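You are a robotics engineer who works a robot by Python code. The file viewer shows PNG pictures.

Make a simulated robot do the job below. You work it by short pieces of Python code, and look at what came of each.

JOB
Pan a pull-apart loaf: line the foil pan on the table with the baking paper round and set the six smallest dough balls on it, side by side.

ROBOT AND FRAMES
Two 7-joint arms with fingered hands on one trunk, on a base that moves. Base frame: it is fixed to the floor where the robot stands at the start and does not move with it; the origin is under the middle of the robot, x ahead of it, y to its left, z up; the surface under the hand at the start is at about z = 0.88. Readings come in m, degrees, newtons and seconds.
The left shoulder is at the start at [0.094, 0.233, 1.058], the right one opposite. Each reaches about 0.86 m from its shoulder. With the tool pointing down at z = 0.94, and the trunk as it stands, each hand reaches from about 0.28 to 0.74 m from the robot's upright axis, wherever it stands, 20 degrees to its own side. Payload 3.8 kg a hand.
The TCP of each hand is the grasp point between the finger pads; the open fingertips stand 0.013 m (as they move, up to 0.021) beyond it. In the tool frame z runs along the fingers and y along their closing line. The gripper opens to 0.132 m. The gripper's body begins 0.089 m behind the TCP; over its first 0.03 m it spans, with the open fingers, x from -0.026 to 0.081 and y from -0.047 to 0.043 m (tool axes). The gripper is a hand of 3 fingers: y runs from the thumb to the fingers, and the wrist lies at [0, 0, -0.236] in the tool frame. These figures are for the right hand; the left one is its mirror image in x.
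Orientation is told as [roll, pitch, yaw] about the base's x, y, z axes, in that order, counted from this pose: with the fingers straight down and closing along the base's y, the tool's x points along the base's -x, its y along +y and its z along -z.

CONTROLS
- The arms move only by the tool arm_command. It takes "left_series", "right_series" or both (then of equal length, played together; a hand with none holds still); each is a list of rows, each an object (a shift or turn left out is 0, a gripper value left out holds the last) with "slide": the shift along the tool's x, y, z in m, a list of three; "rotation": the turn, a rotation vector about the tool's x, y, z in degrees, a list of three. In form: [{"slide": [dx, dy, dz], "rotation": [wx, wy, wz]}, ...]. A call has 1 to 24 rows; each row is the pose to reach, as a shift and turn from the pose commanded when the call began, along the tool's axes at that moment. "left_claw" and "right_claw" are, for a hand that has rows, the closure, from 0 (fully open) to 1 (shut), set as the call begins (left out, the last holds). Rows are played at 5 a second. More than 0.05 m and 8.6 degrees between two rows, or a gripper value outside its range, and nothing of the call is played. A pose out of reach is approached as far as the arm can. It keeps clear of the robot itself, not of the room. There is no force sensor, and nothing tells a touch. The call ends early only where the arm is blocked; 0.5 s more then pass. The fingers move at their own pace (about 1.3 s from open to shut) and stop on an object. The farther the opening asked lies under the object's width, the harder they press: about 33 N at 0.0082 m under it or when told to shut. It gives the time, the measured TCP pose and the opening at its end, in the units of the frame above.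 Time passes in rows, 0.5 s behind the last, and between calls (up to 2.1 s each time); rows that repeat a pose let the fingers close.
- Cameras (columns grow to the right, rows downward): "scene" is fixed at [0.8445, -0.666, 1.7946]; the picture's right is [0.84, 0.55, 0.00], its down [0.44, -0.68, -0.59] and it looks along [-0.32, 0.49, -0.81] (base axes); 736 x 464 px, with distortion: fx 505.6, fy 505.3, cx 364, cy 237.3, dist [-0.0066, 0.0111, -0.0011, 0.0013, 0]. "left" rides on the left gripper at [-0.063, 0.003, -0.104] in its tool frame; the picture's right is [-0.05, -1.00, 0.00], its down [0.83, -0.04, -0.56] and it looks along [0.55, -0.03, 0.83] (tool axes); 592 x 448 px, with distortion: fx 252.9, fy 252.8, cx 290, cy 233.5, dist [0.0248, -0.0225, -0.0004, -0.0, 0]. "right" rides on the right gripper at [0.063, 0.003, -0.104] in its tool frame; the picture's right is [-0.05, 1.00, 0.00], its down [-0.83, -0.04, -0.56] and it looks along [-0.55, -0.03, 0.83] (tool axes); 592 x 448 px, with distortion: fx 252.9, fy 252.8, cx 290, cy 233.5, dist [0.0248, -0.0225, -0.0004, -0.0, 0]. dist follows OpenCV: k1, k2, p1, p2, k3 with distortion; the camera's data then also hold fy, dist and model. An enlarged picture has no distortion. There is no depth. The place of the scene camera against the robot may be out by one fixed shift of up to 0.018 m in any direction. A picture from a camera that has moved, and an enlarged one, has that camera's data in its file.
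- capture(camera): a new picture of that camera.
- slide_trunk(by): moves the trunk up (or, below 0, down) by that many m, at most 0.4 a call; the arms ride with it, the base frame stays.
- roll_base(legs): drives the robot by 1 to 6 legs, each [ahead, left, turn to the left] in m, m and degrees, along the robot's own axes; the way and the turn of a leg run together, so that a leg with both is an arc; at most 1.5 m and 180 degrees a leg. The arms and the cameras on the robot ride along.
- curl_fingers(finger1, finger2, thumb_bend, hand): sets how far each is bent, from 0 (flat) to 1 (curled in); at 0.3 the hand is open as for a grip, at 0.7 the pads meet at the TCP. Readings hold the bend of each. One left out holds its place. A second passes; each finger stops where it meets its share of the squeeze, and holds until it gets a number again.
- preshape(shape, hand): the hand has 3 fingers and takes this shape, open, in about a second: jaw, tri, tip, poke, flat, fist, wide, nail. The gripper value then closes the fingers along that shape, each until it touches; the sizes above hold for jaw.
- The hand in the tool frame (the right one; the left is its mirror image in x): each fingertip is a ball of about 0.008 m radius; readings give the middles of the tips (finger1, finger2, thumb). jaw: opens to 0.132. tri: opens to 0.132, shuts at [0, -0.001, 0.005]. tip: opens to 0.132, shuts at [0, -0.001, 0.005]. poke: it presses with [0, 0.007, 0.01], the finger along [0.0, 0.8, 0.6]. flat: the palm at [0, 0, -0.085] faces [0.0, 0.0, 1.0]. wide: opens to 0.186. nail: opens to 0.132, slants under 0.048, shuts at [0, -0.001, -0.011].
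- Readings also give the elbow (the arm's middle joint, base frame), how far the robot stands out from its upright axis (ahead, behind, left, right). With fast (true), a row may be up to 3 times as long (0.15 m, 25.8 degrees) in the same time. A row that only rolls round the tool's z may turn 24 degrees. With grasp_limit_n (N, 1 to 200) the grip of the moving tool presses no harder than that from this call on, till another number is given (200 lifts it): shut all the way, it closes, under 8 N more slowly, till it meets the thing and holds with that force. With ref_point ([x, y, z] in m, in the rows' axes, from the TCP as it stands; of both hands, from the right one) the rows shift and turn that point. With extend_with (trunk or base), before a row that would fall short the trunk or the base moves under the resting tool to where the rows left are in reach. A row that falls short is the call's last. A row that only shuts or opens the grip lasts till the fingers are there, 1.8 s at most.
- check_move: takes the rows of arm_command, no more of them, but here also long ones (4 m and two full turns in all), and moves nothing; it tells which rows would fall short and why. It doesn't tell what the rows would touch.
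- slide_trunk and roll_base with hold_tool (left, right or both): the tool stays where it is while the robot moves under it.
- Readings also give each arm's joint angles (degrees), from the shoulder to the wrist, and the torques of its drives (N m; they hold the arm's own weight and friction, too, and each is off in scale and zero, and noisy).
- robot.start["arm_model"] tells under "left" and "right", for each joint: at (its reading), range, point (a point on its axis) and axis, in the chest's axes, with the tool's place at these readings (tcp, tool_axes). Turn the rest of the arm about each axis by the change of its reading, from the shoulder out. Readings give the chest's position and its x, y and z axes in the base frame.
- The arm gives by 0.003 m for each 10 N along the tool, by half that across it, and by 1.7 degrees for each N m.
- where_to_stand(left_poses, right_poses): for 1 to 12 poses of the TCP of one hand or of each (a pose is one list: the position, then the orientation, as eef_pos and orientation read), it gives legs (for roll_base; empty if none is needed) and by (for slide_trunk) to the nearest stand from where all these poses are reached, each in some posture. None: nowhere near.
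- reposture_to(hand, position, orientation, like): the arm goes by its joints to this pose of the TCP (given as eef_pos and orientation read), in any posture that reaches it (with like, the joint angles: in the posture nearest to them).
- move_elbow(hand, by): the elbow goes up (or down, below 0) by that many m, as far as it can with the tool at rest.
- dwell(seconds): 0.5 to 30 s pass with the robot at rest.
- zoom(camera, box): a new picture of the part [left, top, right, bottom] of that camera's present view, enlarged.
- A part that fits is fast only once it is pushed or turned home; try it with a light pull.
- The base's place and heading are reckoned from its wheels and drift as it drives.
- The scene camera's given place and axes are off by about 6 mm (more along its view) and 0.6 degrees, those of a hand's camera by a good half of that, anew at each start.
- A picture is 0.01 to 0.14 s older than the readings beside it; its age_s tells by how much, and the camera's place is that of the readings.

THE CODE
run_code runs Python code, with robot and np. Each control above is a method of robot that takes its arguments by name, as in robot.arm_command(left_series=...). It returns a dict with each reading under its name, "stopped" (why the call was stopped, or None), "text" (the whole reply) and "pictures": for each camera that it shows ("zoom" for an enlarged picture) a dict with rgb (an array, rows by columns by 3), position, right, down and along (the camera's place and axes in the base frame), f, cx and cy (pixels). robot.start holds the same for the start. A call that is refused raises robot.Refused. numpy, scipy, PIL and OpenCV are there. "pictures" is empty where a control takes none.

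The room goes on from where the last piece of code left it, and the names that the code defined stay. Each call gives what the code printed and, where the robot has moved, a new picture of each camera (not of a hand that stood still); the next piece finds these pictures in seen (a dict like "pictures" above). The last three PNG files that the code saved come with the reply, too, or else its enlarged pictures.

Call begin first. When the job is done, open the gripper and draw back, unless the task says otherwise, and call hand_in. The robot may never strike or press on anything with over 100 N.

Request:
begin()

```text
The code runs in /workdir/runs/start0.
time: 0.0
left_eef_pos: [0.4709, 0.0358, 0.9883]
left_orientation: [-0.1, -0.1, 0.0]
left_opening: 0.1321
left_shape: jaw
left_bend: [0.3, 0.3, 0.3]
left_fingertips: [[-0.0128, 0.0736, 0.0057], [0.012, 0.0739, 0.0055], [0.0005, -0.0758, 0.0043]]
left_joint angles: [124.7, 46.8, -60.1, 96.7, -76.1, 107.0, -8.7]
left_joint torques: [13.42, 2.56, 5.63, -0.49, -0.01, 0.2, -0.03]
left_elbow: [0.3973, 0.3128, 1.1273]
right_eef_pos: [0.3568, -0.2561, 1.1213]
right_orientation: [0.0, 0.0, 0.1]
right_opening: 0.1319
right_shape: jaw
right_bend: [0.3, 0.3, 0.3]
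right_fingertips: [[0.0121, 0.0737, 0.0046], [-0.0119, 0.0743, 0.0055], [-0.0005, -0.0751, 0.004]]
right_joint angles: [31.6, 142.5, 28.9, 104.1, -33.5, 97.6, 130.3]
right_joint torques: [4.98, 5.79, 3.9, -3.71, -0.01, 0.01, 0.02]
right_elbow: [0.1257, -0.4318, 1.2929]
trunk travel left (down, up): [-0.35, 0.132]
robot x, y, heading: [-0.0028, 0.0001, -0.1]
stands out: [0.558, 0.28, 0.377, 0.511]
chest position: [0.0463, 0.0003, 1.0495]
chest axes: [[0.874, 0.0, -0.4859], [0.0, 1.0, 0.0], [0.4859, 0.0, 0.874]]
at 0 s; pictures: scene, right, left
```

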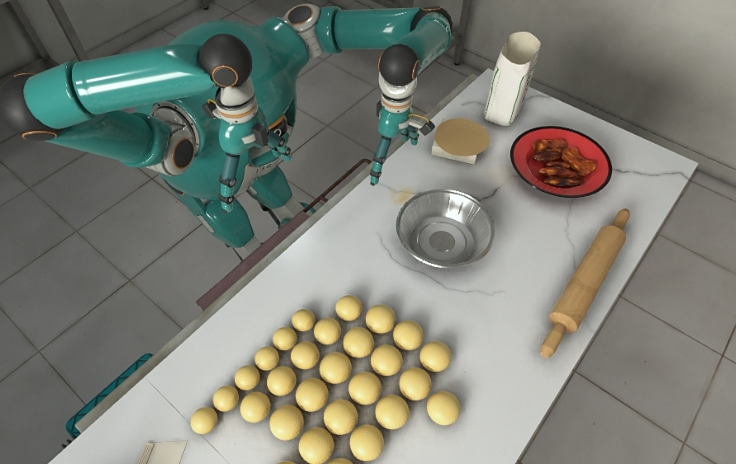

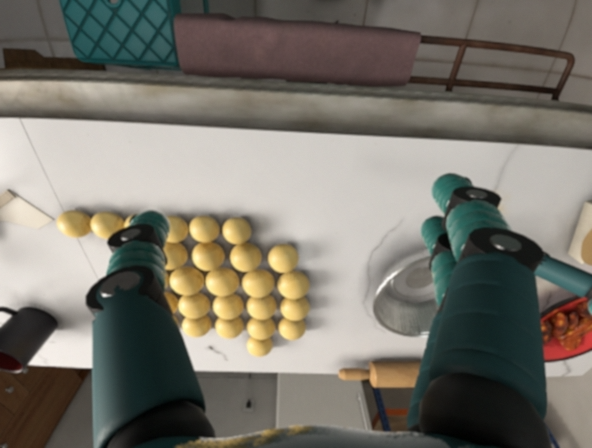

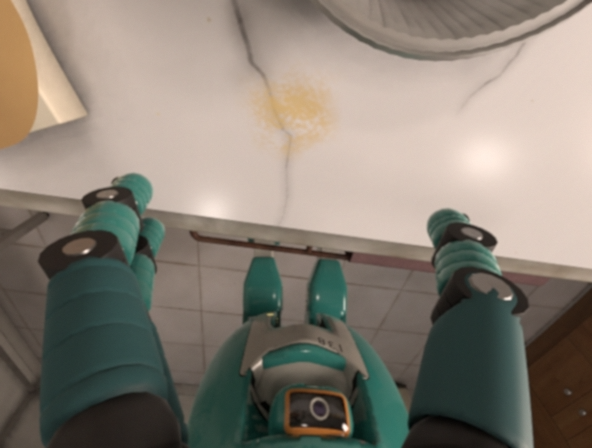

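```python
print(robot.start.keys())
for k,v in robot.start['pictures'].items():
    print(k,{a:(b if a!='rgb' else b.shape) for a,b in v.items()})
from PIL import Image
def save(p,name): Image.fromarray(np.asarray(p['rgb']).astype(np.uint8)).save(name)
z1=robot.zoom(camera='scene',box=[410,100,520,180]); save(z1['pictures']['zoom'],'z1.png')
z2=robot.zoom(camera='scene',box=[380,170,510,280]); save(z2['pictures']['zoom'],'z2.png')
z3=robot.zoom(camera='scene',box=[170,270,480,464]); save(z3['pictures']['zoom'],'z3.png')
print(z1['text']); print({a:(b if a!='rgb' else b.shape) for a,b in z1['pictures']['zoom'].items()})
print(robot.start['arm_model'])
```

```text
dict_keys(['stopped', 'text', 'time', 'left_eef_pos', 'left_orientation', 'left_opening', 'left_shape', 'left_bend', 'left_fingertips', 'left_joint angles', 'left_joint torques', 'left_elbow', 'right_eef_pos', 'right_orientation', 'right_opening', 'right_shape', 'right_bend', 'right_fingertips', 'right_joint angles', 'right_joint torques', 'right_elbow', 'trunk travel left (down, up)', 'robot x, y, heading', 'stands out', 'chest position', 'chest axes', 'pictures', 'arm_model'])
scene {'position': array([ 0.8445, -0.666 ,  1.7946]), 'right': array([0.8369, 0.5473, 0.    ]), 'down': array([ 0.4431, -0.6775, -0.5871]), 'along': array([-0.3213,  0.4914, -0.8095]), 'f': 505.6, 'cx': 364.0, 'cy': 237.3, 'fy': 505.3, 'dist': array([-0.0066,  0.0111, -0.0011,  0.0013,  0.    ]), 'model': 'radial', 'age_s': 0.039, 'rgb': (464, 736, 3)}
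right {'position': array([ 0.2933, -0.2508,  1.2237]), 'right': array([ 0.0505,  0.9987, -0.0014]), 'down': array([ 0.83  , -0.0412,  0.5563]), 'along': array([ 0.5554, -0.0293, -0.831 ]), 'f': 252.9, 'cx': 290.0, 'cy': 233.5, 'fy': 252.8, 'dist': array([ 0.0248, -0.0225, -0.0004, -0.    ,  0.    ]), 'model': 'radial', 'age_s': 0.025, 'rgb': (448, 592, 3)}
left {'position': array([0.5339, 0.04  , 1.0908]), 'right': array([ 5.180e-02, -9.986e-01,  3.000e-04]), 'down': array([-0.8302, -0.0429,  0.5557]), 'along': array([-0.5549, -0.0291, -0.8314]), 'f': 252.9, 'cx': 290.0, 'cy': 233.5, 'fy': 252.8, 'dist': array([ 0.0248, -0.0225, -0.0004, -0.    ,  0.    ]), 'model': 'radial', 'age_s': 0.03, 'rgb': (448, 592, 3)}
5.76 times; it has an f, cx and cy of its own
{'position': array([ 0.8445, -0.666 ,  1.7946]), 'right': array([0.8369, 0.5473, 0.    ]), 'down': array([ 0.4431, -0.6775, -0.5871]), 'along': array([-0.3213,  0.4914, -0.8095]), 'f': 2912.9, 'cx': -213.2, 'cy': 790.7, 'age_s': 0.039, 'rgb': (461, 736, 3)}
{'left': {'at': [124.7, 46.82, -60.14, 96.73, -76.1, 106.99, -8.7], 'range': [[-66.0, 170.0], [-23.0, 147.0], [-147.0, 147.0], [2.0, 144.0], [-164.0, 164.0], [-115.0, 115.0], [-172.0, 172.0]], 'point': [[0.02, 0.1739, 0.0], [0.0368, 0.2334, 0.0306], [0.1059, 0.265, 0.0904], [0.2692, 0.3116, 0.242], [0.289, 0.228, 0.2926], [0.286, 0.0367, 0.3586], [0.3127, 0.0367, 0.3105]], 'axis': [[0.0, -0.9553, -0.2955], [-0.5693, -0.243, 0.7854], [-0.7146, -0.3261, -0.6188], [0.6961, -0.2441, -0.6752], [0.0151, 0.9452, -0.3262], [0.864, 0.1518, 0.48], [-0.4857, 0.0003, 0.8742]], 'slides': [False, False, False, False, False, False, False], 'tcp': [0.4007, 0.0366, 0.152], 'tool_axes': [[-0.8742, -0.0006, -0.4857], [-0.0004, 1.0, -0.0005], [0.4857, -0.0003, -0.8742]]}, 'right': {'at':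 [31.64, 142.54, 28.86, 104.11, -33.51, 97.58, 130.29], 'range': [[-66.0, 170.0], [-23.0, 147.0], [-147.0, 147.0], [2.0, 144.0], [-164.0, 164.0], [-115.0, 115.0], [-172.0, 172.0]], 'point': [[0.02, -0.1739, 0.0], [0.0307, -0.242, 0.0029], [0.0013, -0.3033, 0.0717], [-0.0512, -0.4315, 0.2523], [0.0008, -0.385, 0.3236], [0.1216, -0.2553, 0.4213], [0.1483, -0.2553, 0.3732]], 'axis': [[0.0, -0.9553, 0.2955], [-0.8513, -0.155, -0.5012], [-0.3035, -0.6337, 0.7116], [-0.7857, 0.589, 0.1894], [0.5968, 0.6409, 0.4827], [-0.5652, 0.7628, -0.3141], [0.4859, 0.0001, -0.874]], 'slides': [False, False, False, False, False, False, False], 'tcp': [0.2364, -0.2553, 0.2147], 'tool_axes': [[-0.874, 0.0, -0.4859], [0.0, 1.0, 0.0001], [0.4859, 0.0001, -0.874]]}}
at 0 s; pictures: z1.png, z2.png, z3.png
```

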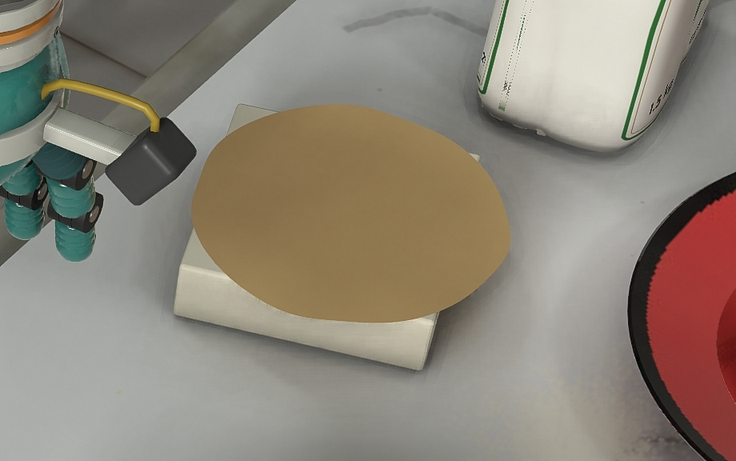

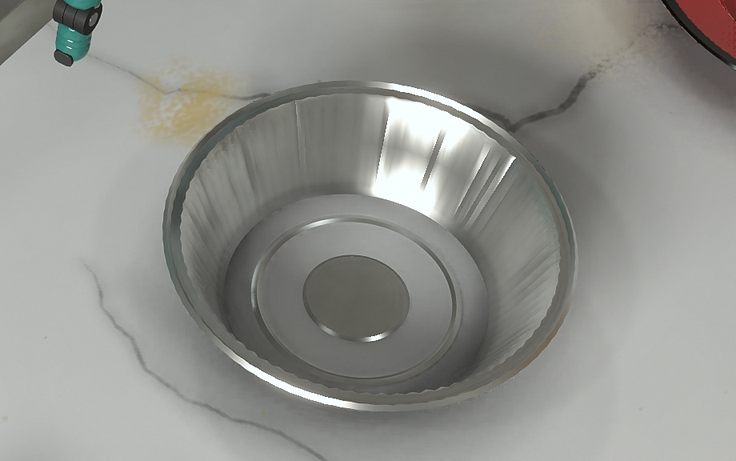

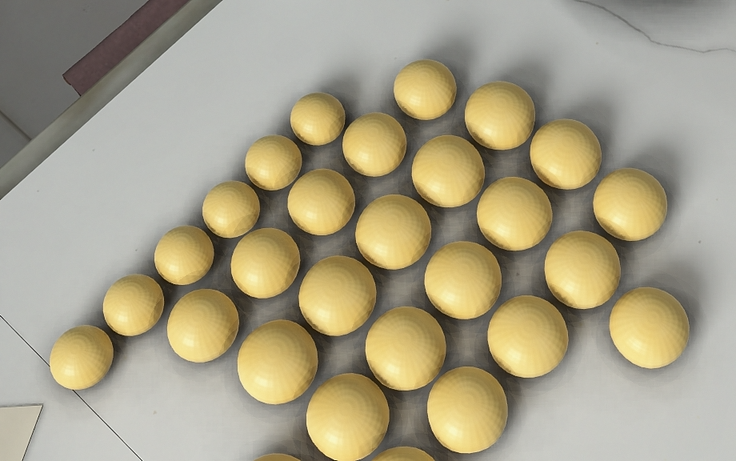

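```python
import cv2
from scipy.spatial.transform import Rotation as Rot
from scipy.optimize import least_squares
np.set_printoptions(precision=4,suppress=True,linewidth=160)
def rays(p,uv):
    uv=np.atleast_2d(np.array(uv,float))
    K=np.array([[p['f'],0,p['cx']],[0,p.get('fy',p['f']),p['cy']],[0,0,1]])
    d=np.array(p.get('dist',np.zeros(5)),float)
    n=cv2.undistortPoints(uv.reshape(-1,1,2),K,d).reshape(-1,2)
    r=n[:,:1]*p['right']+n[:,1:]*p['down']+p['along']
    return r/np.linalg.norm(r,axis=1,keepdims=True)
def onz(p,uv,z):
    r=rays(p,uv); t=(z-p['position'][2])/r[:,2]
    return np.squeeze(p['position']+t[:,None]*r)
def proj(p,X):
    X=np.atleast_2d(np.array(X,float))-p['position']
    c=np.stack([X@p['right'],X@p['down'],X@p['along']],1)
    K=np.array([[p['f'],0,p['cx']],[0,p.get('fy',p['f']),p['cy']],[0,0,1]])
    d=np.array(p.get('dist',np.zeros(5)),float)
    return np.squeeze(cv2.projectPoints(c,np.zeros(3),np.zeros(3),K,d)[0])
def tri(obs):
    A=np.zeros((3,3));b=np.zeros(3)
    for p,uv in obs:
        r=rays(p,uv)[0];M=np.eye(3)-np.outer(r,r);A+=M;b+=M@p['position']
    X=np.linalg.solve(A,b)
    return X,[float(np.linalg.norm(np.cross(X-p['position'],rays(p,uv)[0]))) for p,uv in obs]
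R0=np.diag([-1.,1,-1])
def Rof(o): return Rot.from_euler('xyz',o,degrees=True).as_matrix()@R0
def oof(R): return Rot.from_matrix(R@R0.T).as_euler('xyz',degrees=True)
S0=robot.start['pictures']['scene']; RC0=robot.start['pictures']['right']; LC0=robot.start['pictures']['left']
Z1=z1['pictures']['zoom'];Z2=z2['pictures']['zoom'];Z3=z3['pictures']['zoom']
print('paper',onz(Z1,[[192,205],[511,235],[340,104],[370,323]],0.91))
print('block bottom',onz(Z1,[[174,315],[422,370]],0.88))
print('block top',onz(Z1,[[181,265],[436,318],[237,104],[479,155]],0.91))
print('pan rim',onz(Z2,[[163,230],[578,262],[360,81],[380,411]],0.94))
print('pan bottom',onz(Z2,[[357,298],[226,285],[489,310],[350,195]],0.882))
print('stain',tri([(Z2,[168,92]),(LC0,[290,135])]))
print('block corner',tri([(Z1,[174,315]),(LC0,[86,116])]))
balls=[(81,357,31.5),(133,305,30.5),(184,255,30),(231,209,28.5),(273,162,28),(318,119,27),(425,90,31),(374,144,32),(321,202,33.5),(265,263,35),(202,326,36),(500,116,35),(448,171,36),(393,231,37.5),(337,296,39),(277,362,41),(566,153,35.5),(514,213,37.5),(463,280,38.5),(405,348,41),(347,417,42),(630,204,36.5),(582,269,38.5),(528,336,41),(467,410,42),(649,328,40)]
for u,v,r in balls:
    X=onz(Z3,[u,v],0.905); d=(X-Z3['position'])@Z3['along']
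    print((u,v),X,round(2*r*d/Z3['f'],4))
```

```text
paper [[0.4684 0.2343 0.91  ]
 [0.5937 0.2937 0.91  ]
 [0.4928 0.3293 0.91  ]
 [0.5664 0.2118 0.91  ]]
block bottom [[0.4825 0.1988 0.88  ]
 [0.5886 0.2283 0.88  ]]
block top [[0.4824 0.1987 0.91  ]
 [0.5885 0.2299 0.91  ]
 [0.4538 0.3038 0.91  ]
 [0.56   0.3328 0.91  ]]
pan rim [[ 0.5446 -0.0828  0.94  ]
 [ 0.7293  0.0139  0.94  ]
 [ 0.581   0.0609  0.94  ]
 [ 0.6874 -0.1193  0.94  ]]
pan bottom [[ 0.6335 -0.0258  0.882 ]
 [ 0.5712 -0.0564  0.882 ]
 [ 0.6955  0.0054  0.882 ]
 [ 0.5976  0.0336  0.882 ]]
stain (array([0.4844, 0.0365, 0.8908]), [0.005073033556015586, 0.005073033556015509])
block corner (array([0.4994, 0.1628, 0.9199]), [0.0017920173429487127, 0.0017920173429487193])
(81, 357) [ 0.4738 -0.6042  0.905 ] 0.0458
(133, 305) [ 0.4795 -0.5551  0.905 ] 0.0455
(184, 255) [ 0.486 -0.505  0.905] 0.0459
(231, 209) [ 0.4924 -0.4566  0.905 ] 0.0446
(273, 162) [ 0.4951 -0.4074  0.905 ] 0.0449
(318, 119) [ 0.5022 -0.3572  0.905 ] 0.0443
(425, 90) [ 0.5608 -0.287   0.905 ] 0.0517
(374, 144) [ 0.5537 -0.3503  0.905 ] 0.0519
(321, 202) [ 0.5478 -0.4134  0.905 ] 0.0527
(265, 263) [ 0.5418 -0.476   0.905 ] 0.0533
(202, 326) [ 0.5328 -0.5388  0.905 ] 0.0532
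(500, 116) [ 0.6259 -0.2731  0.905 ] 0.0576
(448, 171) [ 0.6169 -0.337   0.905 ] 0.0575
(393, 231) [ 0.6088 -0.4019  0.905 ] 0.0581
(337, 296) [ 0.6029 -0.4663  0.905 ] 0.0585
(277, 362) [ 0.5953 -0.5289  0.905 ] 0.0595
(566, 153) [ 0.6879 -0.2719  0.905 ] 0.0573
(514, 213) [ 0.6795 -0.3381  0.905 ] 0.0586
(463, 280) [ 0.6752 -0.4045  0.905 ] 0.0582
(405, 348) [ 0.6673 -0.4699  0.905 ] 0.0599
(347, 417) [ 0.6603 -0.5317  0.905 ] 0.0594
(630, 204) [ 0.7519 -0.282   0.905 ] 0.0573
(582, 269) [ 0.7463 -0.3479  0.905 ] 0.0585
(528, 336) [ 0.738  -0.4133  0.905 ] 0.0603
(467, 410) [ 0.7288 -0.4813  0.905 ] 0.0596
(649, 328) [ 0.8097 -0.3595  0.905 ] 0.059
at 0 s; pictures: none, as the robot has not moved
```

```python
ST={'last':robot.start}
def upd(r):
    if 'left_eef_pos' in r: ST['last']=r
    return r
def pose(h):
    r=ST['last']; return np.array(r[h+'_eef_pos'],float),Rof(r[h+'_orientation'])
def rows_for(h,wps,step=0.03,ang=6.0,start=None):
    p0,Ra=pose(h) if start is None else start
    out=[];pc,Rc=p0,Ra
    for p,R in wps:
        p=np.array(p,float); R=Rc if R is None else R
        rv=Rot.from_matrix(Rc.T@R).as_rotvec()
        n=max(1,int(np.ceil(np.linalg.norm(p-pc)/step)),int(np.ceil(np.degrees(np.linalg.norm(rv))/ang)))
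        for i in range(1,n+1):
            out.append((pc+(p-pc)*i/n,Rc@Rot.from_rotvec(rv*i/n).as_matrix()))
        pc,Rc=p,R
    return out
def rel(base,seq):
    p0,Ra=base
    return [{'slide':[float(x) for x in Ra.T@(p-p0)],'rotation':[float(x) for x in Rot.from_matrix(Ra.T@R).as_rotvec(degrees=True)]} for p,R in seq]
def show(h,r=None):
    r=r or ST['last']
    print(h,'t',r['time'],'pos',r[h+'_eef_pos'],'ori',r[h+'_orientation'],'open',r[h+'_opening'],'q',r[h+'_joint angles'],'elbow',r[h+'_elbow'],'stopped',r['stopped'])
def go(h,wps,step=0.03,ang=6.0,claw=None,quiet=False,**kw):
    seq=rows_for(h,wps,step,ang); base=pose(h)
    while seq:
        ch,seq=seq[:24],seq[24:]
        a={h+'_series':rel(base,ch)}
        if claw is not None: a[h+'_claw']=claw
        r=upd(robot.arm_command(**a,**kw))
        base=ch[-1]
        if r['stopped'] or np.linalg.norm(np.array(r[h+'_eef_pos'])-base[0])>0.01:
            print('!!',r['stopped'],r['text'][:400]); break
    if not quiet: show(h,r)
    return r
def chk(h,wps):
    seq=rows_for(h,wps,step=0.1,ang=20)
    r=robot.check_move(**{h+'_series':rel(pose(h),seq[:24])}); print(r['text']); return r
print('bag',onz(S0,[[486,115],[508,126]],0.88), onz(S0,[[520,45]],1.05),onz(S0,[[520,45]],1.1))
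chk('left',[([0.47,0.04,1.08],None),([0.52,0.22,1.08],Rof([0,0,0]))])
chk('right',[([0.55,-0.45,1.12],Rof([0,0,0]))])
```

```text
bag [[0.5339 0.4124 0.88  ]
 [0.6016 0.4043 0.88  ]] [0.55  0.499 1.05 ] [0.5698 0.4208 1.1   ]
every row is in reach
left fingertips at the last pose, as now bent (base frame): [[0.532, 0.295, 1.074], [0.508, 0.295, 1.074], [0.52, 0.146, 1.075]]
right hand would fall short: row 3 (row 3: joint 2, 6 at its end (1 is at the shoulder); short by 0.011 m and 0.0 degrees; another posture of the arm reaches the last pose; with extend_with the robot looks for a place from which the rows are in reach)
right fingertips at the last pose, as now bent (base frame): [[0.539, -0.375, 1.116], [0.563, -0.376, 1.116], [0.55, -0.524, 1.117]]
at 0 s; pictures: scene
```

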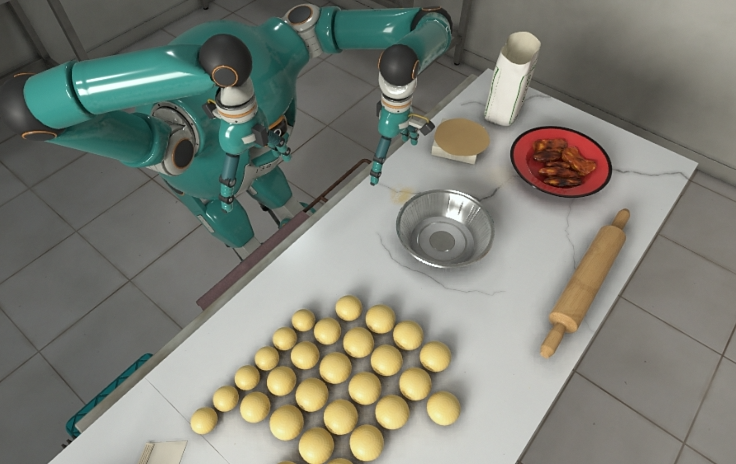

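```python
r=go('left',[([0.47,0.04,1.04],None),([0.58,0.24,1.02],Rof([0,0,0]))])
LA=robot.capture(camera='left')['pictures']['left']
chk('right',[([0.50,-0.50,1.05],Rof([0,0,0]))])
r=go('right',[([0.50,-0.50,1.05],Rof([0,0,0]))])
RA=robot.capture(camera='right')['pictures']['right']
```

```text
left t 2.5 pos [0.5778, 0.241, 1.0178] ori [-0.2, 0.0, 0.0] open 0.1321 q [130.6, 67.5, -75.1, 77.1, -74.6, 106.1, -48.8] elbow [0.344, 0.4092, 1.1629] stopped None
every row is in reach
right fingertips at the last pose, as now bent (base frame): [[0.489, -0.425, 1.046], [0.513, -0.425, 1.046], [0.5, -0.574, 1.047]]
right t 5.0 pos [0.5004, -0.5009, 1.0514] ori [0.1, 0.1, 0.1] open 0.1319 q [-1.7, 136.9, 23.7, 60.9, -48.0, 96.1, 85.2] elbow [0.2087, -0.4564, 1.2373] stopped None
at 5 s; pictures: scene, right, left
```

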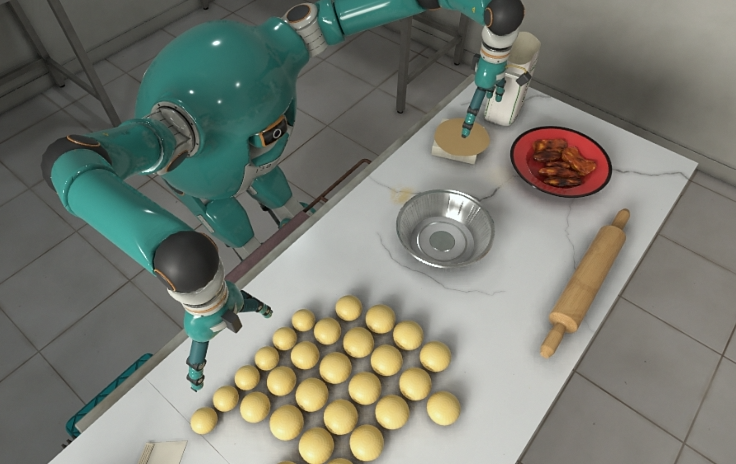

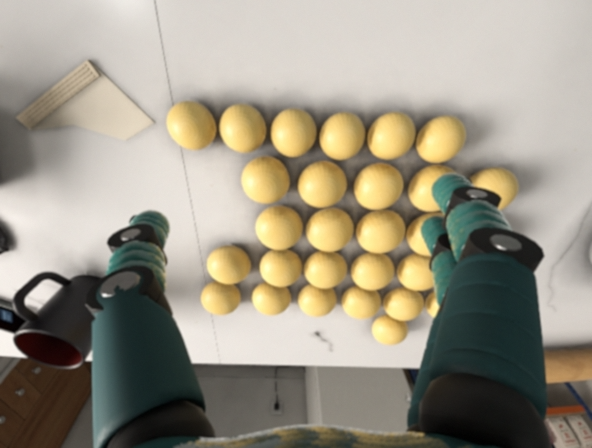

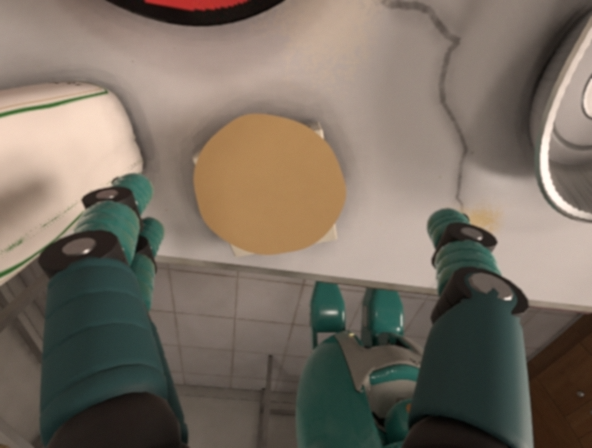

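```python
def zoom(cam,box,name=None):
    p=robot.zoom(camera=cam,box=[int(b) for b in box])['pictures']['zoom']
    if name: save(p,name)
    return p
ZA=zoom('left',[170,95,380,275],'z1.png')
ZB=zoom('right',[155,90,475,350],'z2.png')
print(ZA['rgb'].shape,ZB['rgb'].shape)
```

```text
(450, 592, 3) (450, 592, 3)
at 5 s; pictures: z1.png, z2.png
```

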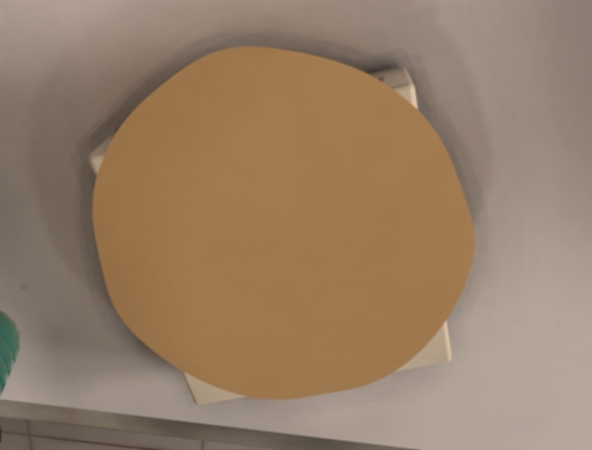

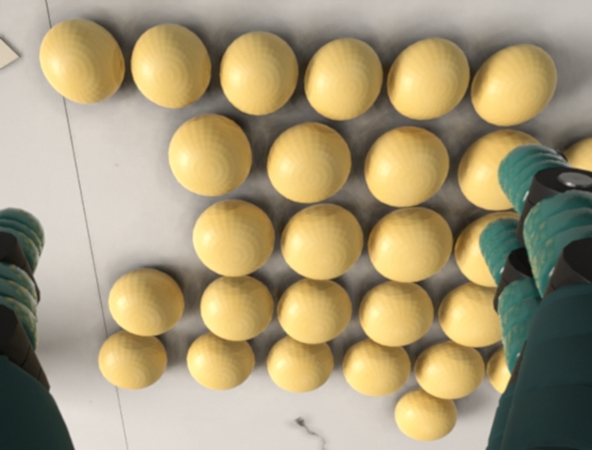

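```python
for a,b in [((81,357),(82,61)),((133,305),(171,66)),((184,255),(259,74)),((231,209),(343,79)),((273,162),(429,79)),((318,119),(514,85)),((202,326),(210,155)),((277,362),(233,238)),((649,328),(425,415))]:
    print(tri([(Z3,a),(ZB,b)]))
for (u,v,ru) in [(146,301,37.5),(132,360,34),(220,361,33.5),(237,308,36),(300,364,33),(259,74,39),(210,155,41)]:
    X=onz(ZB,[u,v],0.905); r1=rays(ZB,[[u-ru,v],[u+ru,v]]); ang=np.arccos(r1[0]@r1[1]); print((u,v),X,round(2*np.linalg.norm(X-ZB['position'])*np.sin(ang/2),4))
print('box')
for a,b in [((181,265),(451,360)),((237,104),(197,404)),((479,155),(90,158)),((422,370),(407,67)),((436,318),(414,85))]:
    print(tri([(Z1,a),(ZA,b)]), onz(ZA,b,0.91),onz(ZA,b,0.88))
print(onz(ZA,[[93,215],[474,245],[245,46],[280,399],[340,60],[130,115],[430,130],[130,330],[400,370]],0.91))
print('table edge',onz(ZA,[[0,400],[430,450]],0.88), onz(LC0,[[0,188],[592,268]],0.88))
```

```text
(array([ 0.4757, -0.5984,  0.8986]), [0.0068701364236796545, 0.006870136423679688])
(array([ 0.4812, -0.5495,  0.902 ]), [0.0059797681886807974, 0.005979768188680567])
(array([ 0.488 , -0.5011,  0.9072]), [0.004408077102725315, 0.004408077102725227])
(array([ 0.4936, -0.4547,  0.9081]), [0.0025487092756222417, 0.0025487092756221676])
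(array([ 0.4962, -0.4074,  0.9084]), [0.0009763907220582547, 0.0009763907220582555])
(array([ 0.5024, -0.3577,  0.9049]), [0.00047366654851540327, 0.00047366654851539643])
(array([ 0.5335, -0.5333,  0.9019]), [0.005332946179796136, 0.005332946179795979])
(array([ 0.5949, -0.5236,  0.8997]), [0.004669292071525642, 0.00466929207152576])
(array([ 0.809 , -0.3534,  0.8922]), [0.00157812729336946, 0.0015781272933693695])
(146, 301) [ 0.6445 -0.5868  0.905 ] 0.0536
(132, 360) [ 0.7062 -0.6098  0.905 ] 0.0535
(220, 361) [ 0.7111 -0.5382  0.905 ] 0.0545
(237, 308) [ 0.6548 -0.5203  0.905 ] 0.0535
(300, 364) [ 0.7181 -0.4728  0.905 ] 0.0539
(259, 74) [ 0.4897 -0.4969  0.905 ] 0.0418
(210, 155) [ 0.5341 -0.528   0.905 ] 0.0484
box
(array([0.4906, 0.1909, 0.9133]), [0.006526296784805116, 0.006526296784805197]) [0.496  0.1897 0.91  ] [0.4754 0.1818 0.88  ]
(array([0.4604, 0.2966, 0.9106]), [0.00641794788866807, 0.006417947888667991]) [0.4678 0.2938 0.91  ] [0.4431 0.3007 0.88  ]
(array([0.5689, 0.3193, 0.9201]), [0.005354875034350401, 0.005354875034350258]) [0.5712 0.3224 0.91  ] [0.5613 0.3334 0.88  ]
(array([0.5965, 0.2175, 0.8906]), [0.004860888692204402, 0.004860888692204496]) [0.6048 0.2204 0.91  ] [0.5996 0.2169 0.88  ]
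(array([0.5967, 0.2185, 0.9207]), [0.004953328596142288, 0.004953328596142551]) [0.5997 0.2176 0.91  ] [0.5938 0.2137 0.88  ]
[[0.551  0.3245 0.91  ]
 [0.5467 0.1893 0.91  ]
 [0.6081 0.2701 0.91  ]
 [0.4723 0.2586 0.91  ]
 [0.6057 0.2411 0.91  ]
 [0.5858 0.3074 0.91  ]
 [0.5862 0.2107 0.91  ]
 [0.5037 0.3175 0.91  ]
 [0.49   0.2098 0.91  ]]
table edge [[0.4406 0.3954 0.88  ]
 [0.4191 0.1838 0.88  ]] [[ 0.4288  0.2962  0.88  ]
 [ 0.364  -0.3076  0.88  ]]
at 5 s; pictures: none, as the robot has not moved
```

```python
def Rp(az,pitch,up=1):
    # tool z toward azimuth az, pitched down; up=1: fingers on top, thumb below
    a,t=np.radians(az),np.radians(pitch)
    z=np.array([np.cos(a)*np.cos(t),np.sin(a)*np.cos(t),-np.sin(t)])
    y=up*np.array([np.cos(a)*np.sin(t),np.sin(a)*np.sin(t),np.cos(t)])
    return np.stack([np.cross(y,z),y,z],1)
def P6(p,R): return [float(x) for x in list(p)+list(oof(R))]
for up in (1,-1):
  for az,pt in [(15,35),(15,45),(105,40),(195,50)]:
    p={15:[0.48,0.24,0.91],105:[0.55,0.195,0.91],195:[0.6,0.272,0.91]}[az]
    r=robot.where_to_stand(left_poses=[P6(p,Rp(az,pt,up))]); print(up,az,pt,r['text'])
r=go('left',[([0.60,0.12,1.0],Rof([0,0,-35]))])
LB=robot.capture(camera='left')['pictures']['left']
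```

```text
1 15 35 legs: []
by: 0.1
1 15 45 legs: []
by: -0.1
1 105 40 legs: [[0.075, 0.0, 0.0]]
by: 0.0
1 195 50 legs: [[0.15, 0.075, 0.0]]
by: 0.0
-1 15 35 legs: []
by: 0.1
-1 15 45 legs: []
by: 0.0
-1 105 40 legs: [[0.075, 0.0, 0.0]]
by: 0.0
-1 195 50 legs: [[0.15, 0.075, 0.0]]
by: 0.0
left t 6.7 pos [0.6011, 0.1192, 0.9992] ori [0.0, 0.6, -34.9] open 0.1321 q [130.6, 48.7, -73.5, 66.3, -77.9, 104.9, -76.1] elbow [0.3917, 0.3139, 1.1566] stopped None
at 7 s; pictures: scene, left
```

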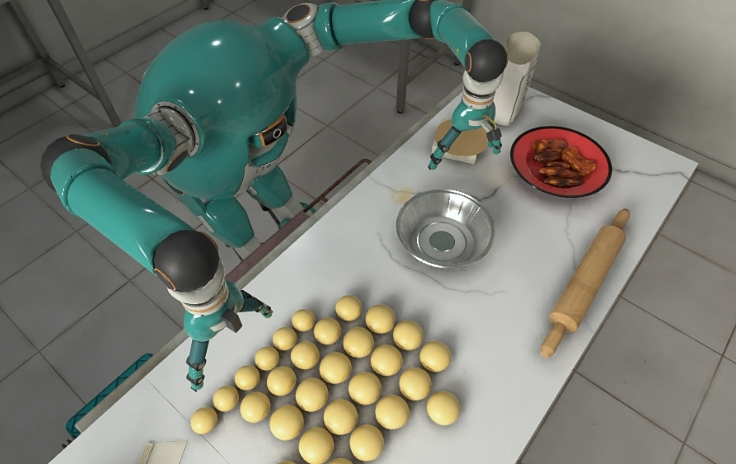

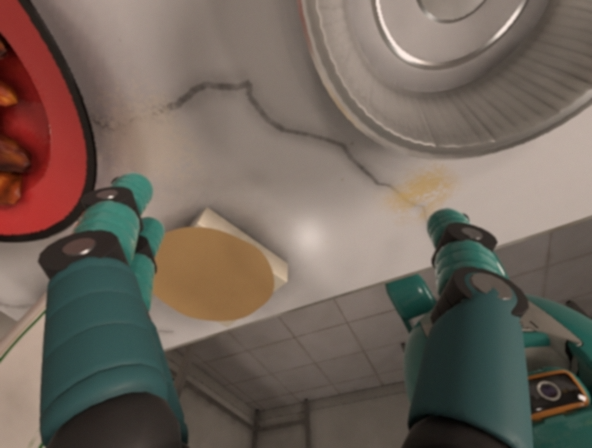

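```python
ZC=zoom('left',[140,195,310,335],'z1.png')
print('crack',tri([(LA,[458,41]),(LB,[248,85])]), tri([(LA,[465,151]),(LB,[345,146])]), tri([(LC0,[251,62]),(LB,[377,182])]),tri([(LC0,[290,135]),(LB,[423,205])]))
print(onz(LA,[458,41],0.88),onz(LB,[248,85],0.88),onz(Z2,[513,127],0.88))
print(onz(LC0,[290,135],0.88),onz(Z2,[168,92],0.88))
```

```text
crack (array([0.6599, 0.1196, 0.8824]), [0.0013171653575116897, 0.0013171653575116725]) (array([0.5795, 0.0766, 0.8788]), [0.0009465075345202872, 0.0009465075345202018]) (array([0.5335, 0.0658, 0.881 ]), [0.0007738384863002281, 0.0007738384863002922]) (array([0.4878, 0.0367, 0.882 ]), [0.0008270598468764144, 0.0008270598468763625])
[0.6615 0.1184 0.88  ] [0.6587 0.1198 0.88  ] [0.6509 0.1286 0.88  ]
[0.4871 0.0375 0.88  ] [0.4748 0.0446 0.88  ]
at 7 s; pictures: z1.png
```

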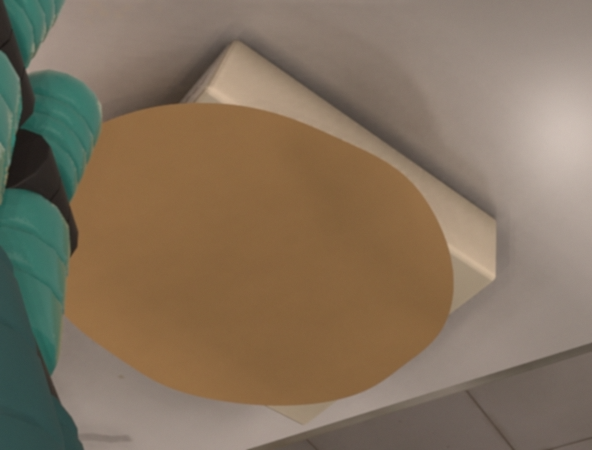

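```python
print(tri([(ZA,(451,360)),(ZC,(495,278))]),tri([(ZA,(197,404)),(ZC,(303,424))]),tri([(ZA,(407,67)),(ZC,(238,40))]),tri([(ZA,(414,85)),(ZC,(208,89))]))
print(onz(ZC,[[238,40],[496,219]],0.881))
for up in (1,-1):
    print(up,oof(Rp(15,40,up)))
    chk('left',[([0.5,0.15,1.03],Rof([0,0,up*90+15]) if up==-1 else Rof([0,0,-75])),([0.47,0.235,1.0],Rp(15,40,up))])
print(Rof([0,0,-75]),Rp(15,90,1))
```

```text
(array([0.4936, 0.1889, 0.9083]), [0.0011038798866549145, 0.00110387988665501]) (array([0.4645, 0.2944, 0.9071]), [0.000655283101324557, 0.0006552831013245465]) (array([0.5983, 0.2168, 0.8814]), [0.001598521069108688, 0.00159852106910878]) (array([0.5983, 0.2173, 0.9097]), [0.0013060321886275291, 0.0013060321886274114])
[[0.5965 0.217  0.881 ]
 [0.4937 0.1881 0.881 ]]
1 [ 50.   0. -75.]
left hand would fall short: row 6 (row 6: joint 4 at its end (1 is at the shoulder); short by 0.008 m and 5.0 degrees; another posture of the arm reaches the last pose; with extend_with the robot looks for a place from which the rows are in reach)
left fingertips at the last pose, as now bent (base frame): [[0.525, 0.237, 1.054], [0.518, 0.26, 1.054], [0.429, 0.223, 0.94]]
-1 [-50.   0. 105.]
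left hand would fall short: row 11, 12 (row 11: joint 4, 6 at its end (1 is at the shoulder); short by 0.009 m and 16.0 degrees; another posture of the arm reaches the last pose; with extend_with the robot looks for a place from which the rows are in reach)
left fingertips at the last pose, as now bent (base frame): [[0.427, 0.235, 0.94], [0.433, 0.212, 0.94], [0.521, 0.248, 1.056]]
[[-0.2588  0.9659  0.    ]
 [ 0.9659  0.2588  0.    ]
 [ 0.      0.     -1.    ]] [[-0.2588  0.9659  0.    ]
 [ 0.9659  0.2588  0.    ]
 [ 0.      0.     -1.    ]]
at 7 s; pictures: scene
```

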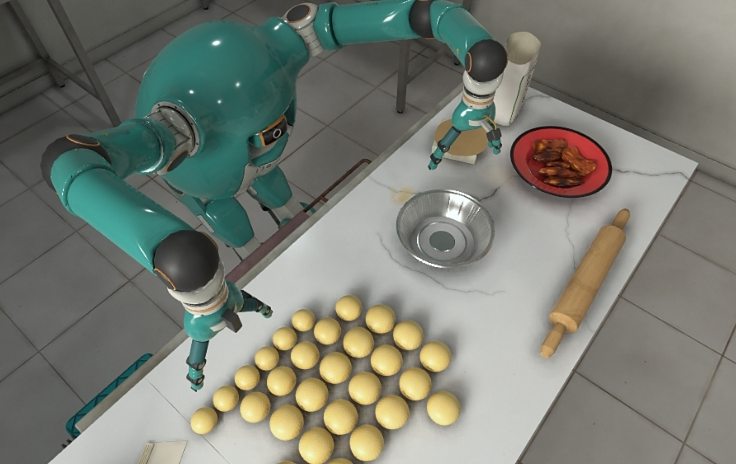

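```python
r=go('left',[([0.66,-0.02,1.02],Rof([0,0,-20]))])
LP1=robot.capture(camera='left')['pictures']['left']; save(LP1,'z1.png')
r=go('left',[([0.62,0.04,1.02],Rof([0,0,-75]))])
LP2=robot.capture(camera='left')['pictures']['left']
```

```text
!! None time: 8.4
left_eef_pos: [0.6448, 0.0153, 1.0174]
left_orientation: [0.1, -0.1, -23.7]
left_opening: 0.1321
left_shape: jaw
left_bend: [0.3, 0.3, 0.3]
left_fingertips: [[-0.0128, 0.0736, 0.0057], [0.012, 0.0739, 0.0055], [0.0005, -0.0758, 0.0043]]
left_joint angles: [140.3, 13.6, -83.9, 7.8, -76.7, 106.7, -88.2]
left_joint torques: [16.91, 4.56, 2.19, -0.79, 0.03, 0.08, -0.08]
left_elbow: [0.3792, 
left t 8.4 pos [0.6448, 0.0153, 1.0174] ori [0.1, -0.1, -23.7] open 0.1321 q [140.3, 13.6, -83.9, 7.8, -76.7, 106.7, -88.2] elbow [0.3792, 0.1077, 1.1591] stopped None
left t 10.6 pos [0.6217, 0.0395, 1.02] ori [0.1, -0.3, -75.3] open 0.1321 q [136.2, 33.0, -75.4, 46.0, -78.5, 105.6, -120.4] elbow [0.399, 0.2195, 1.169] stopped None
at 11 s; pictures: scene, left, z1.png
```

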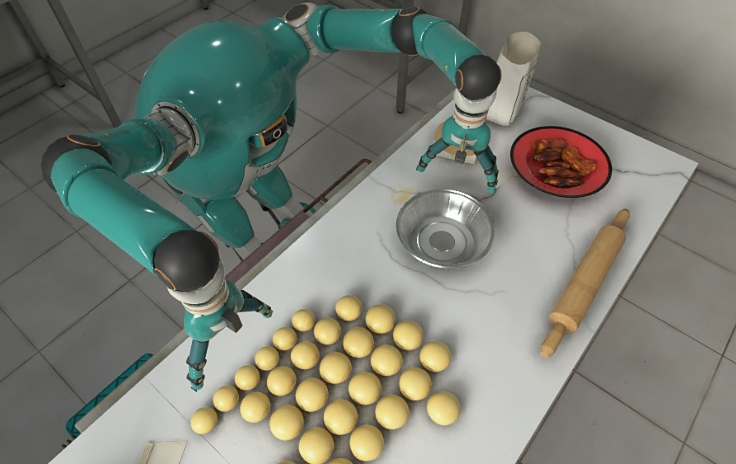

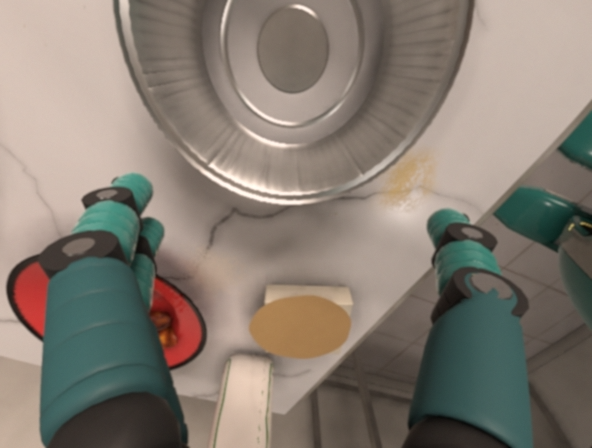

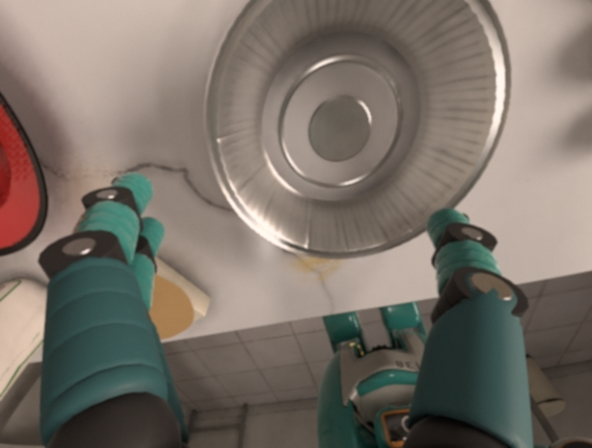

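```python
print(tri([(LP1,(340,128)),(LP2,(293,50))]), onz(LP1,(340,128),0.883),onz(LP2,(293,50),0.883))
def fitcirc(obs,x0,fixz=None):
    def f(x):
        z=x[3] if fixz is None else fixz
        return np.concatenate([np.linalg.norm(np.atleast_2d(onz(p,uv,z))[:,:2]-x[:2],axis=1)-x[2] for p,uv in obs])
    s=least_squares(f,x0 if fixz is None else x0[:3]); return s.x,np.abs(s.fun).max()
print('rim',fitcirc([(LP1,[(205,120),(511,70),(330,257),(228,205),(460,205),(248,2),(492,2)]),(LP2,[(113,2),(151,140),(290,204),(430,140),(474,10)])],[0.64,-0.04,0.1,0.94]))
print('bottom',fitcirc([(LP1,[(262,120),(420,110),(335,200),(350,30)]),(LP2,[(204,40),(290,148),(380,50)])],[0.64,-0.04,0.07,0.883],0.883))
r=go('left',[([0.52,0.16,1.03],Rof([0,0,-75]))])
r=upd(robot.slide_trunk(by=0.11)); print(r['text'])
```

```text
(array([ 0.6404, -0.0318,  0.8705]), [0.0010293473711884204, 0.001029347371188449]) [ 0.6437 -0.0315  0.883 ] [ 0.6401 -0.0303  0.883 ]
rim (array([ 0.6411, -0.0288,  0.1022,  0.9396]), np.float64(0.008226264089278387))
bottom (array([ 0.6412, -0.029 ,  0.0686]), np.float64(0.003786866885805207))
left t 12.3 pos [0.5172, 0.1596, 1.0283] ori [0.0, -0.1, -74.7] open 0.1321 q [134.7, 64.8, -74.9, 90.9, -68.2, 104.0, -105.5] elbow [0.3463, 0.3894, 1.1839] stopped None
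time: 14.2
left_eef_pos: [0.5203, 0.1598, 1.1374]
left_orientation: [-0.2, 0.4, -74.8]
left_opening: 0.1321
left_shape: jaw
left_bend: [0.3, 0.3, 0.3]
left_fingertips: [[-0.0128, 0.0736, 0.0057], [0.012, 0.0739, 0.0055], [0.0005, -0.0758, 0.0043]]
left_joint angles: [108.2, 52.2, -58.4, 78.6, -80.6, 112.2, -111.1]
left_joint torques: [14.87, 3.45, 5.46, -0.43, 0.06, 0.12, -0.07]
left_elbow: [0.3332, 0.3626, 1.2593]
right_eef_pos: [0.5021, -0.4987, 1.1602]
right_orientation: [-0.1, 0.4, -0.1]
right_opening: 0.1319
right_shape: jaw
right_bend: [0.3, 0.3, 0.3]
right_fingertips: [[0.0121, 0.0737, 0.0046], [-0.0119, 0.0743, 0.0055], [-0.0005, -0.0751, 0.004]]
right_joint angles: [-42.4, 146.4, 44.3, 42.0, -46.9, 98.3, 79.4]
right_joint torques: [10.87, 2.16, 2.74, -2.98, 0.1, 0.0, 0.03]
right_elbow: [0.2185, -0.4249, 1.3351]
trunk travel left (down, up): [-0.46, 0.022]
robot x, y, heading: [-0.0027, 0.0001, -0.1]
stands out: [0.606, 0.28, 0.436, 0.584]
chest position: [0.005, -0.0011, 1.1632]
chest axes: [[0.9728, 0.0, -0.2316], [-0.0001, 1.0, -0.0002], [0.2316, 0.0002, 0.9728]]
at 14 s; pictures: scene, right, left
```

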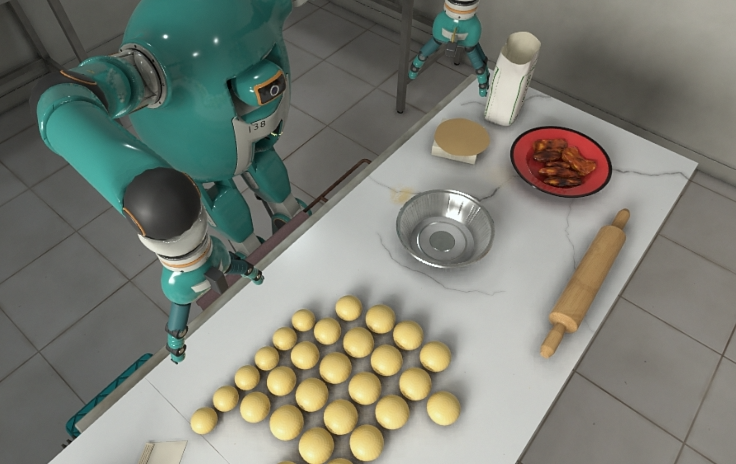

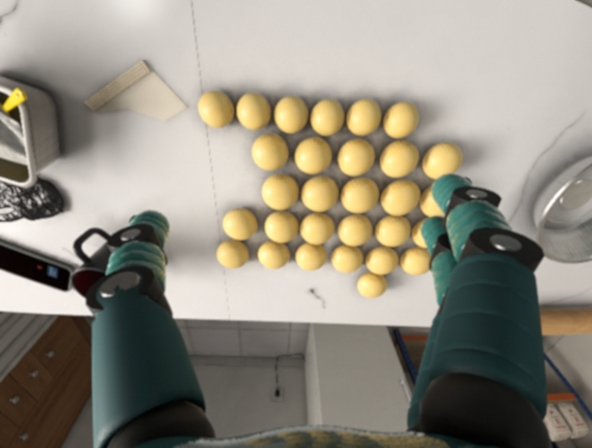

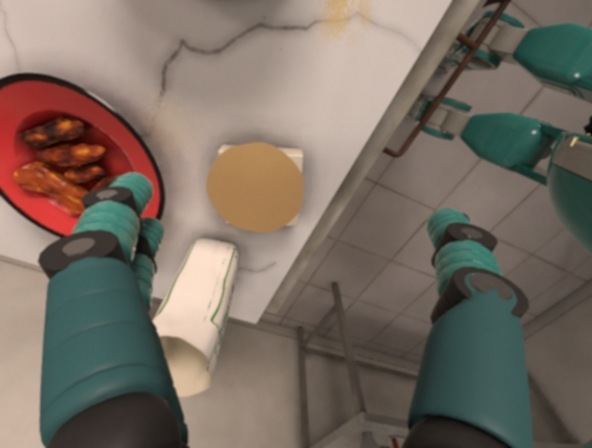

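```python
r=go('left',[([0.50,0.10,1.03],Rp(15,65,1))])
def grip(h,c,n=2,**kw):
    r=upd(robot.arm_command(**{h+'_series':[{'slide':[0,0,0]}]*n,h+'_claw':float(c)},**kw))
    print(h,'open',r[h+'_opening'],r[h+'_bend'],r[h+'_fingertips'],r['stopped']); return r
def zhand(h,name,w=45,dz=-0.04):
    p,R=pose(h); c=proj(S0,p+R[:,2]*dz+np.array([-0.011,0.008,0]))
    return zoom('scene',[c[0]-w*1.5,c[1]-w,c[0]+w*1.5,c[1]+w],name)
grip('left',1.0); a=zhand('left','z1.png'); b=zoom('left',[180,150,440,400],'z2.png')
upd(robot.preshape(shape='tip',hand='left')); grip('left',1.0); a=zhand('left','z3.png')
```

```text
left t 15.7 pos [0.4995, 0.0994, 1.03] ori [25.2, -0.3, -75.0] open 0.1321 q [105.2, 52.3, -73.8, 112.3, -103.5, 92.1, -82.5] elbow [0.3354, 0.3692, 1.244] stopped None
left open 0.0003 [0.74, 0.74, 0.75] [[-0.0116, -0.0009, 0.0014], [0.0118, -0.0002, 0.0026], [0.0002, -0.0009, 0.0003]] None
left open 0.0 [0.74, 0.74, 0.74] [[-0.0121, -0.0012, 0.003], [0.012, -0.001, 0.0029], [0.0, -0.0014, 0.0005]] None
at 28 s; pictures: scene, left, z1.png, z2.png, z3.png
```

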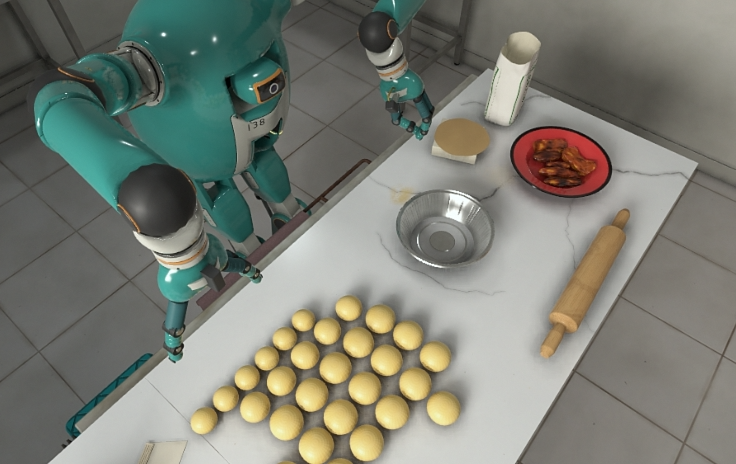

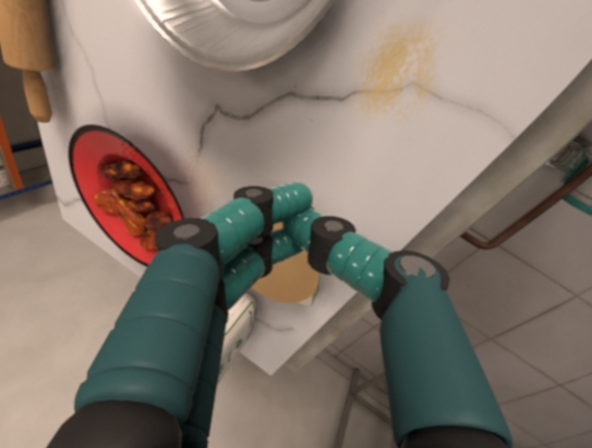

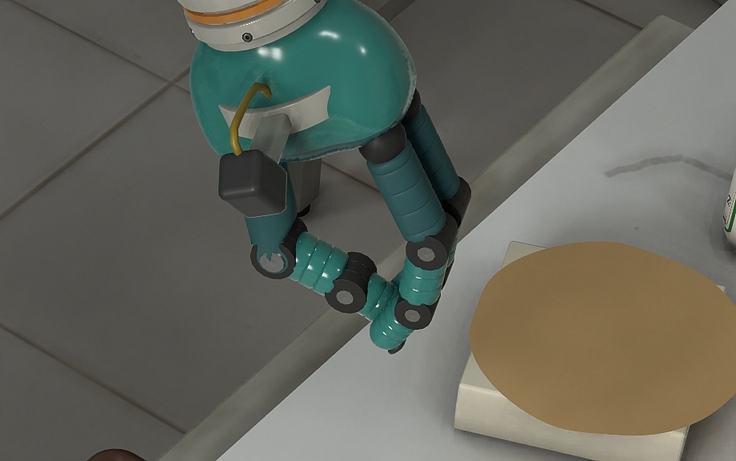

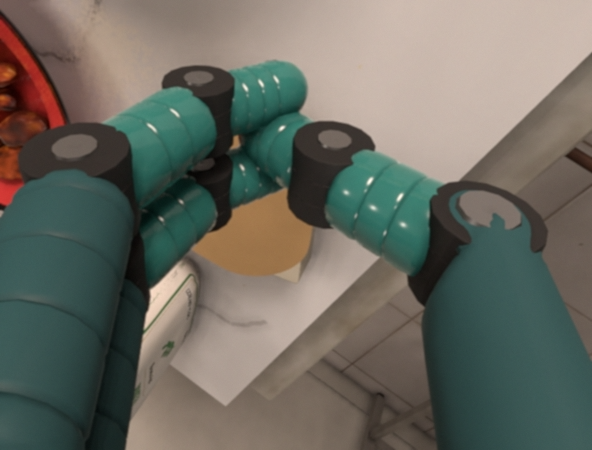

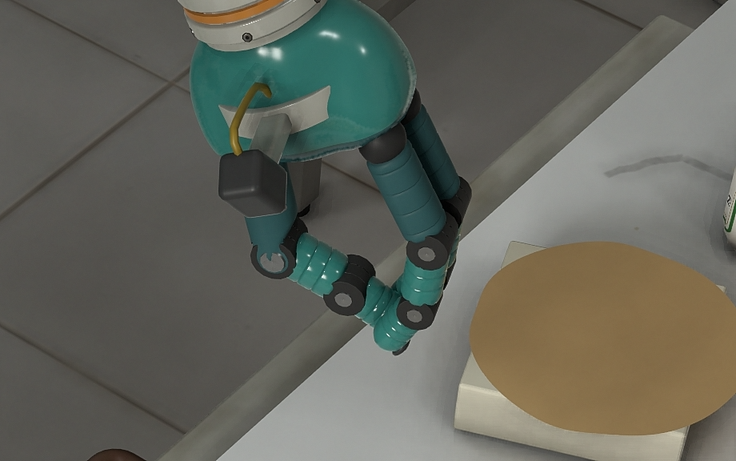

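```python
upd(robot.preshape(shape='jaw',hand='left')); grip('left',0.97)
e1=np.array([np.cos(np.radians(15.2)),np.sin(np.radians(15.2)),0]); e2=np.array([-e1[1],e1[0],0])
BC=np.array([0.5315,0.2556,0.909])
r=go('left',[([0.545,0.259,1.0],Rp(15,90,1)),([0.545,0.259,0.935],None)],step=0.025)
print(r['left_joint torques'])
a=zhand('left','z1.png',dz=0)
```

```text
left open 0.0023 [0.71, 0.71, 0.71] [[-0.0126, 0.0055, 0.004], [0.0115, 0.0057, 0.0036], [-0.0003, -0.0076, 0.0029]] None
left t 36.4 pos [0.5455, 0.2573, 0.9376] ori [-0.1, 0.2, -75.0] open 0.003 q [91.1, 62.2, -73.7, 84.1, -86.3, 86.4, -123.5] elbow [0.3009, 0.4307, 1.1893] stopped None
[13.14, 4.45, 5.66, 0.29, -0.02, 0.09, -0.01]
at 36 s; pictures: scene, left, z1.png
```

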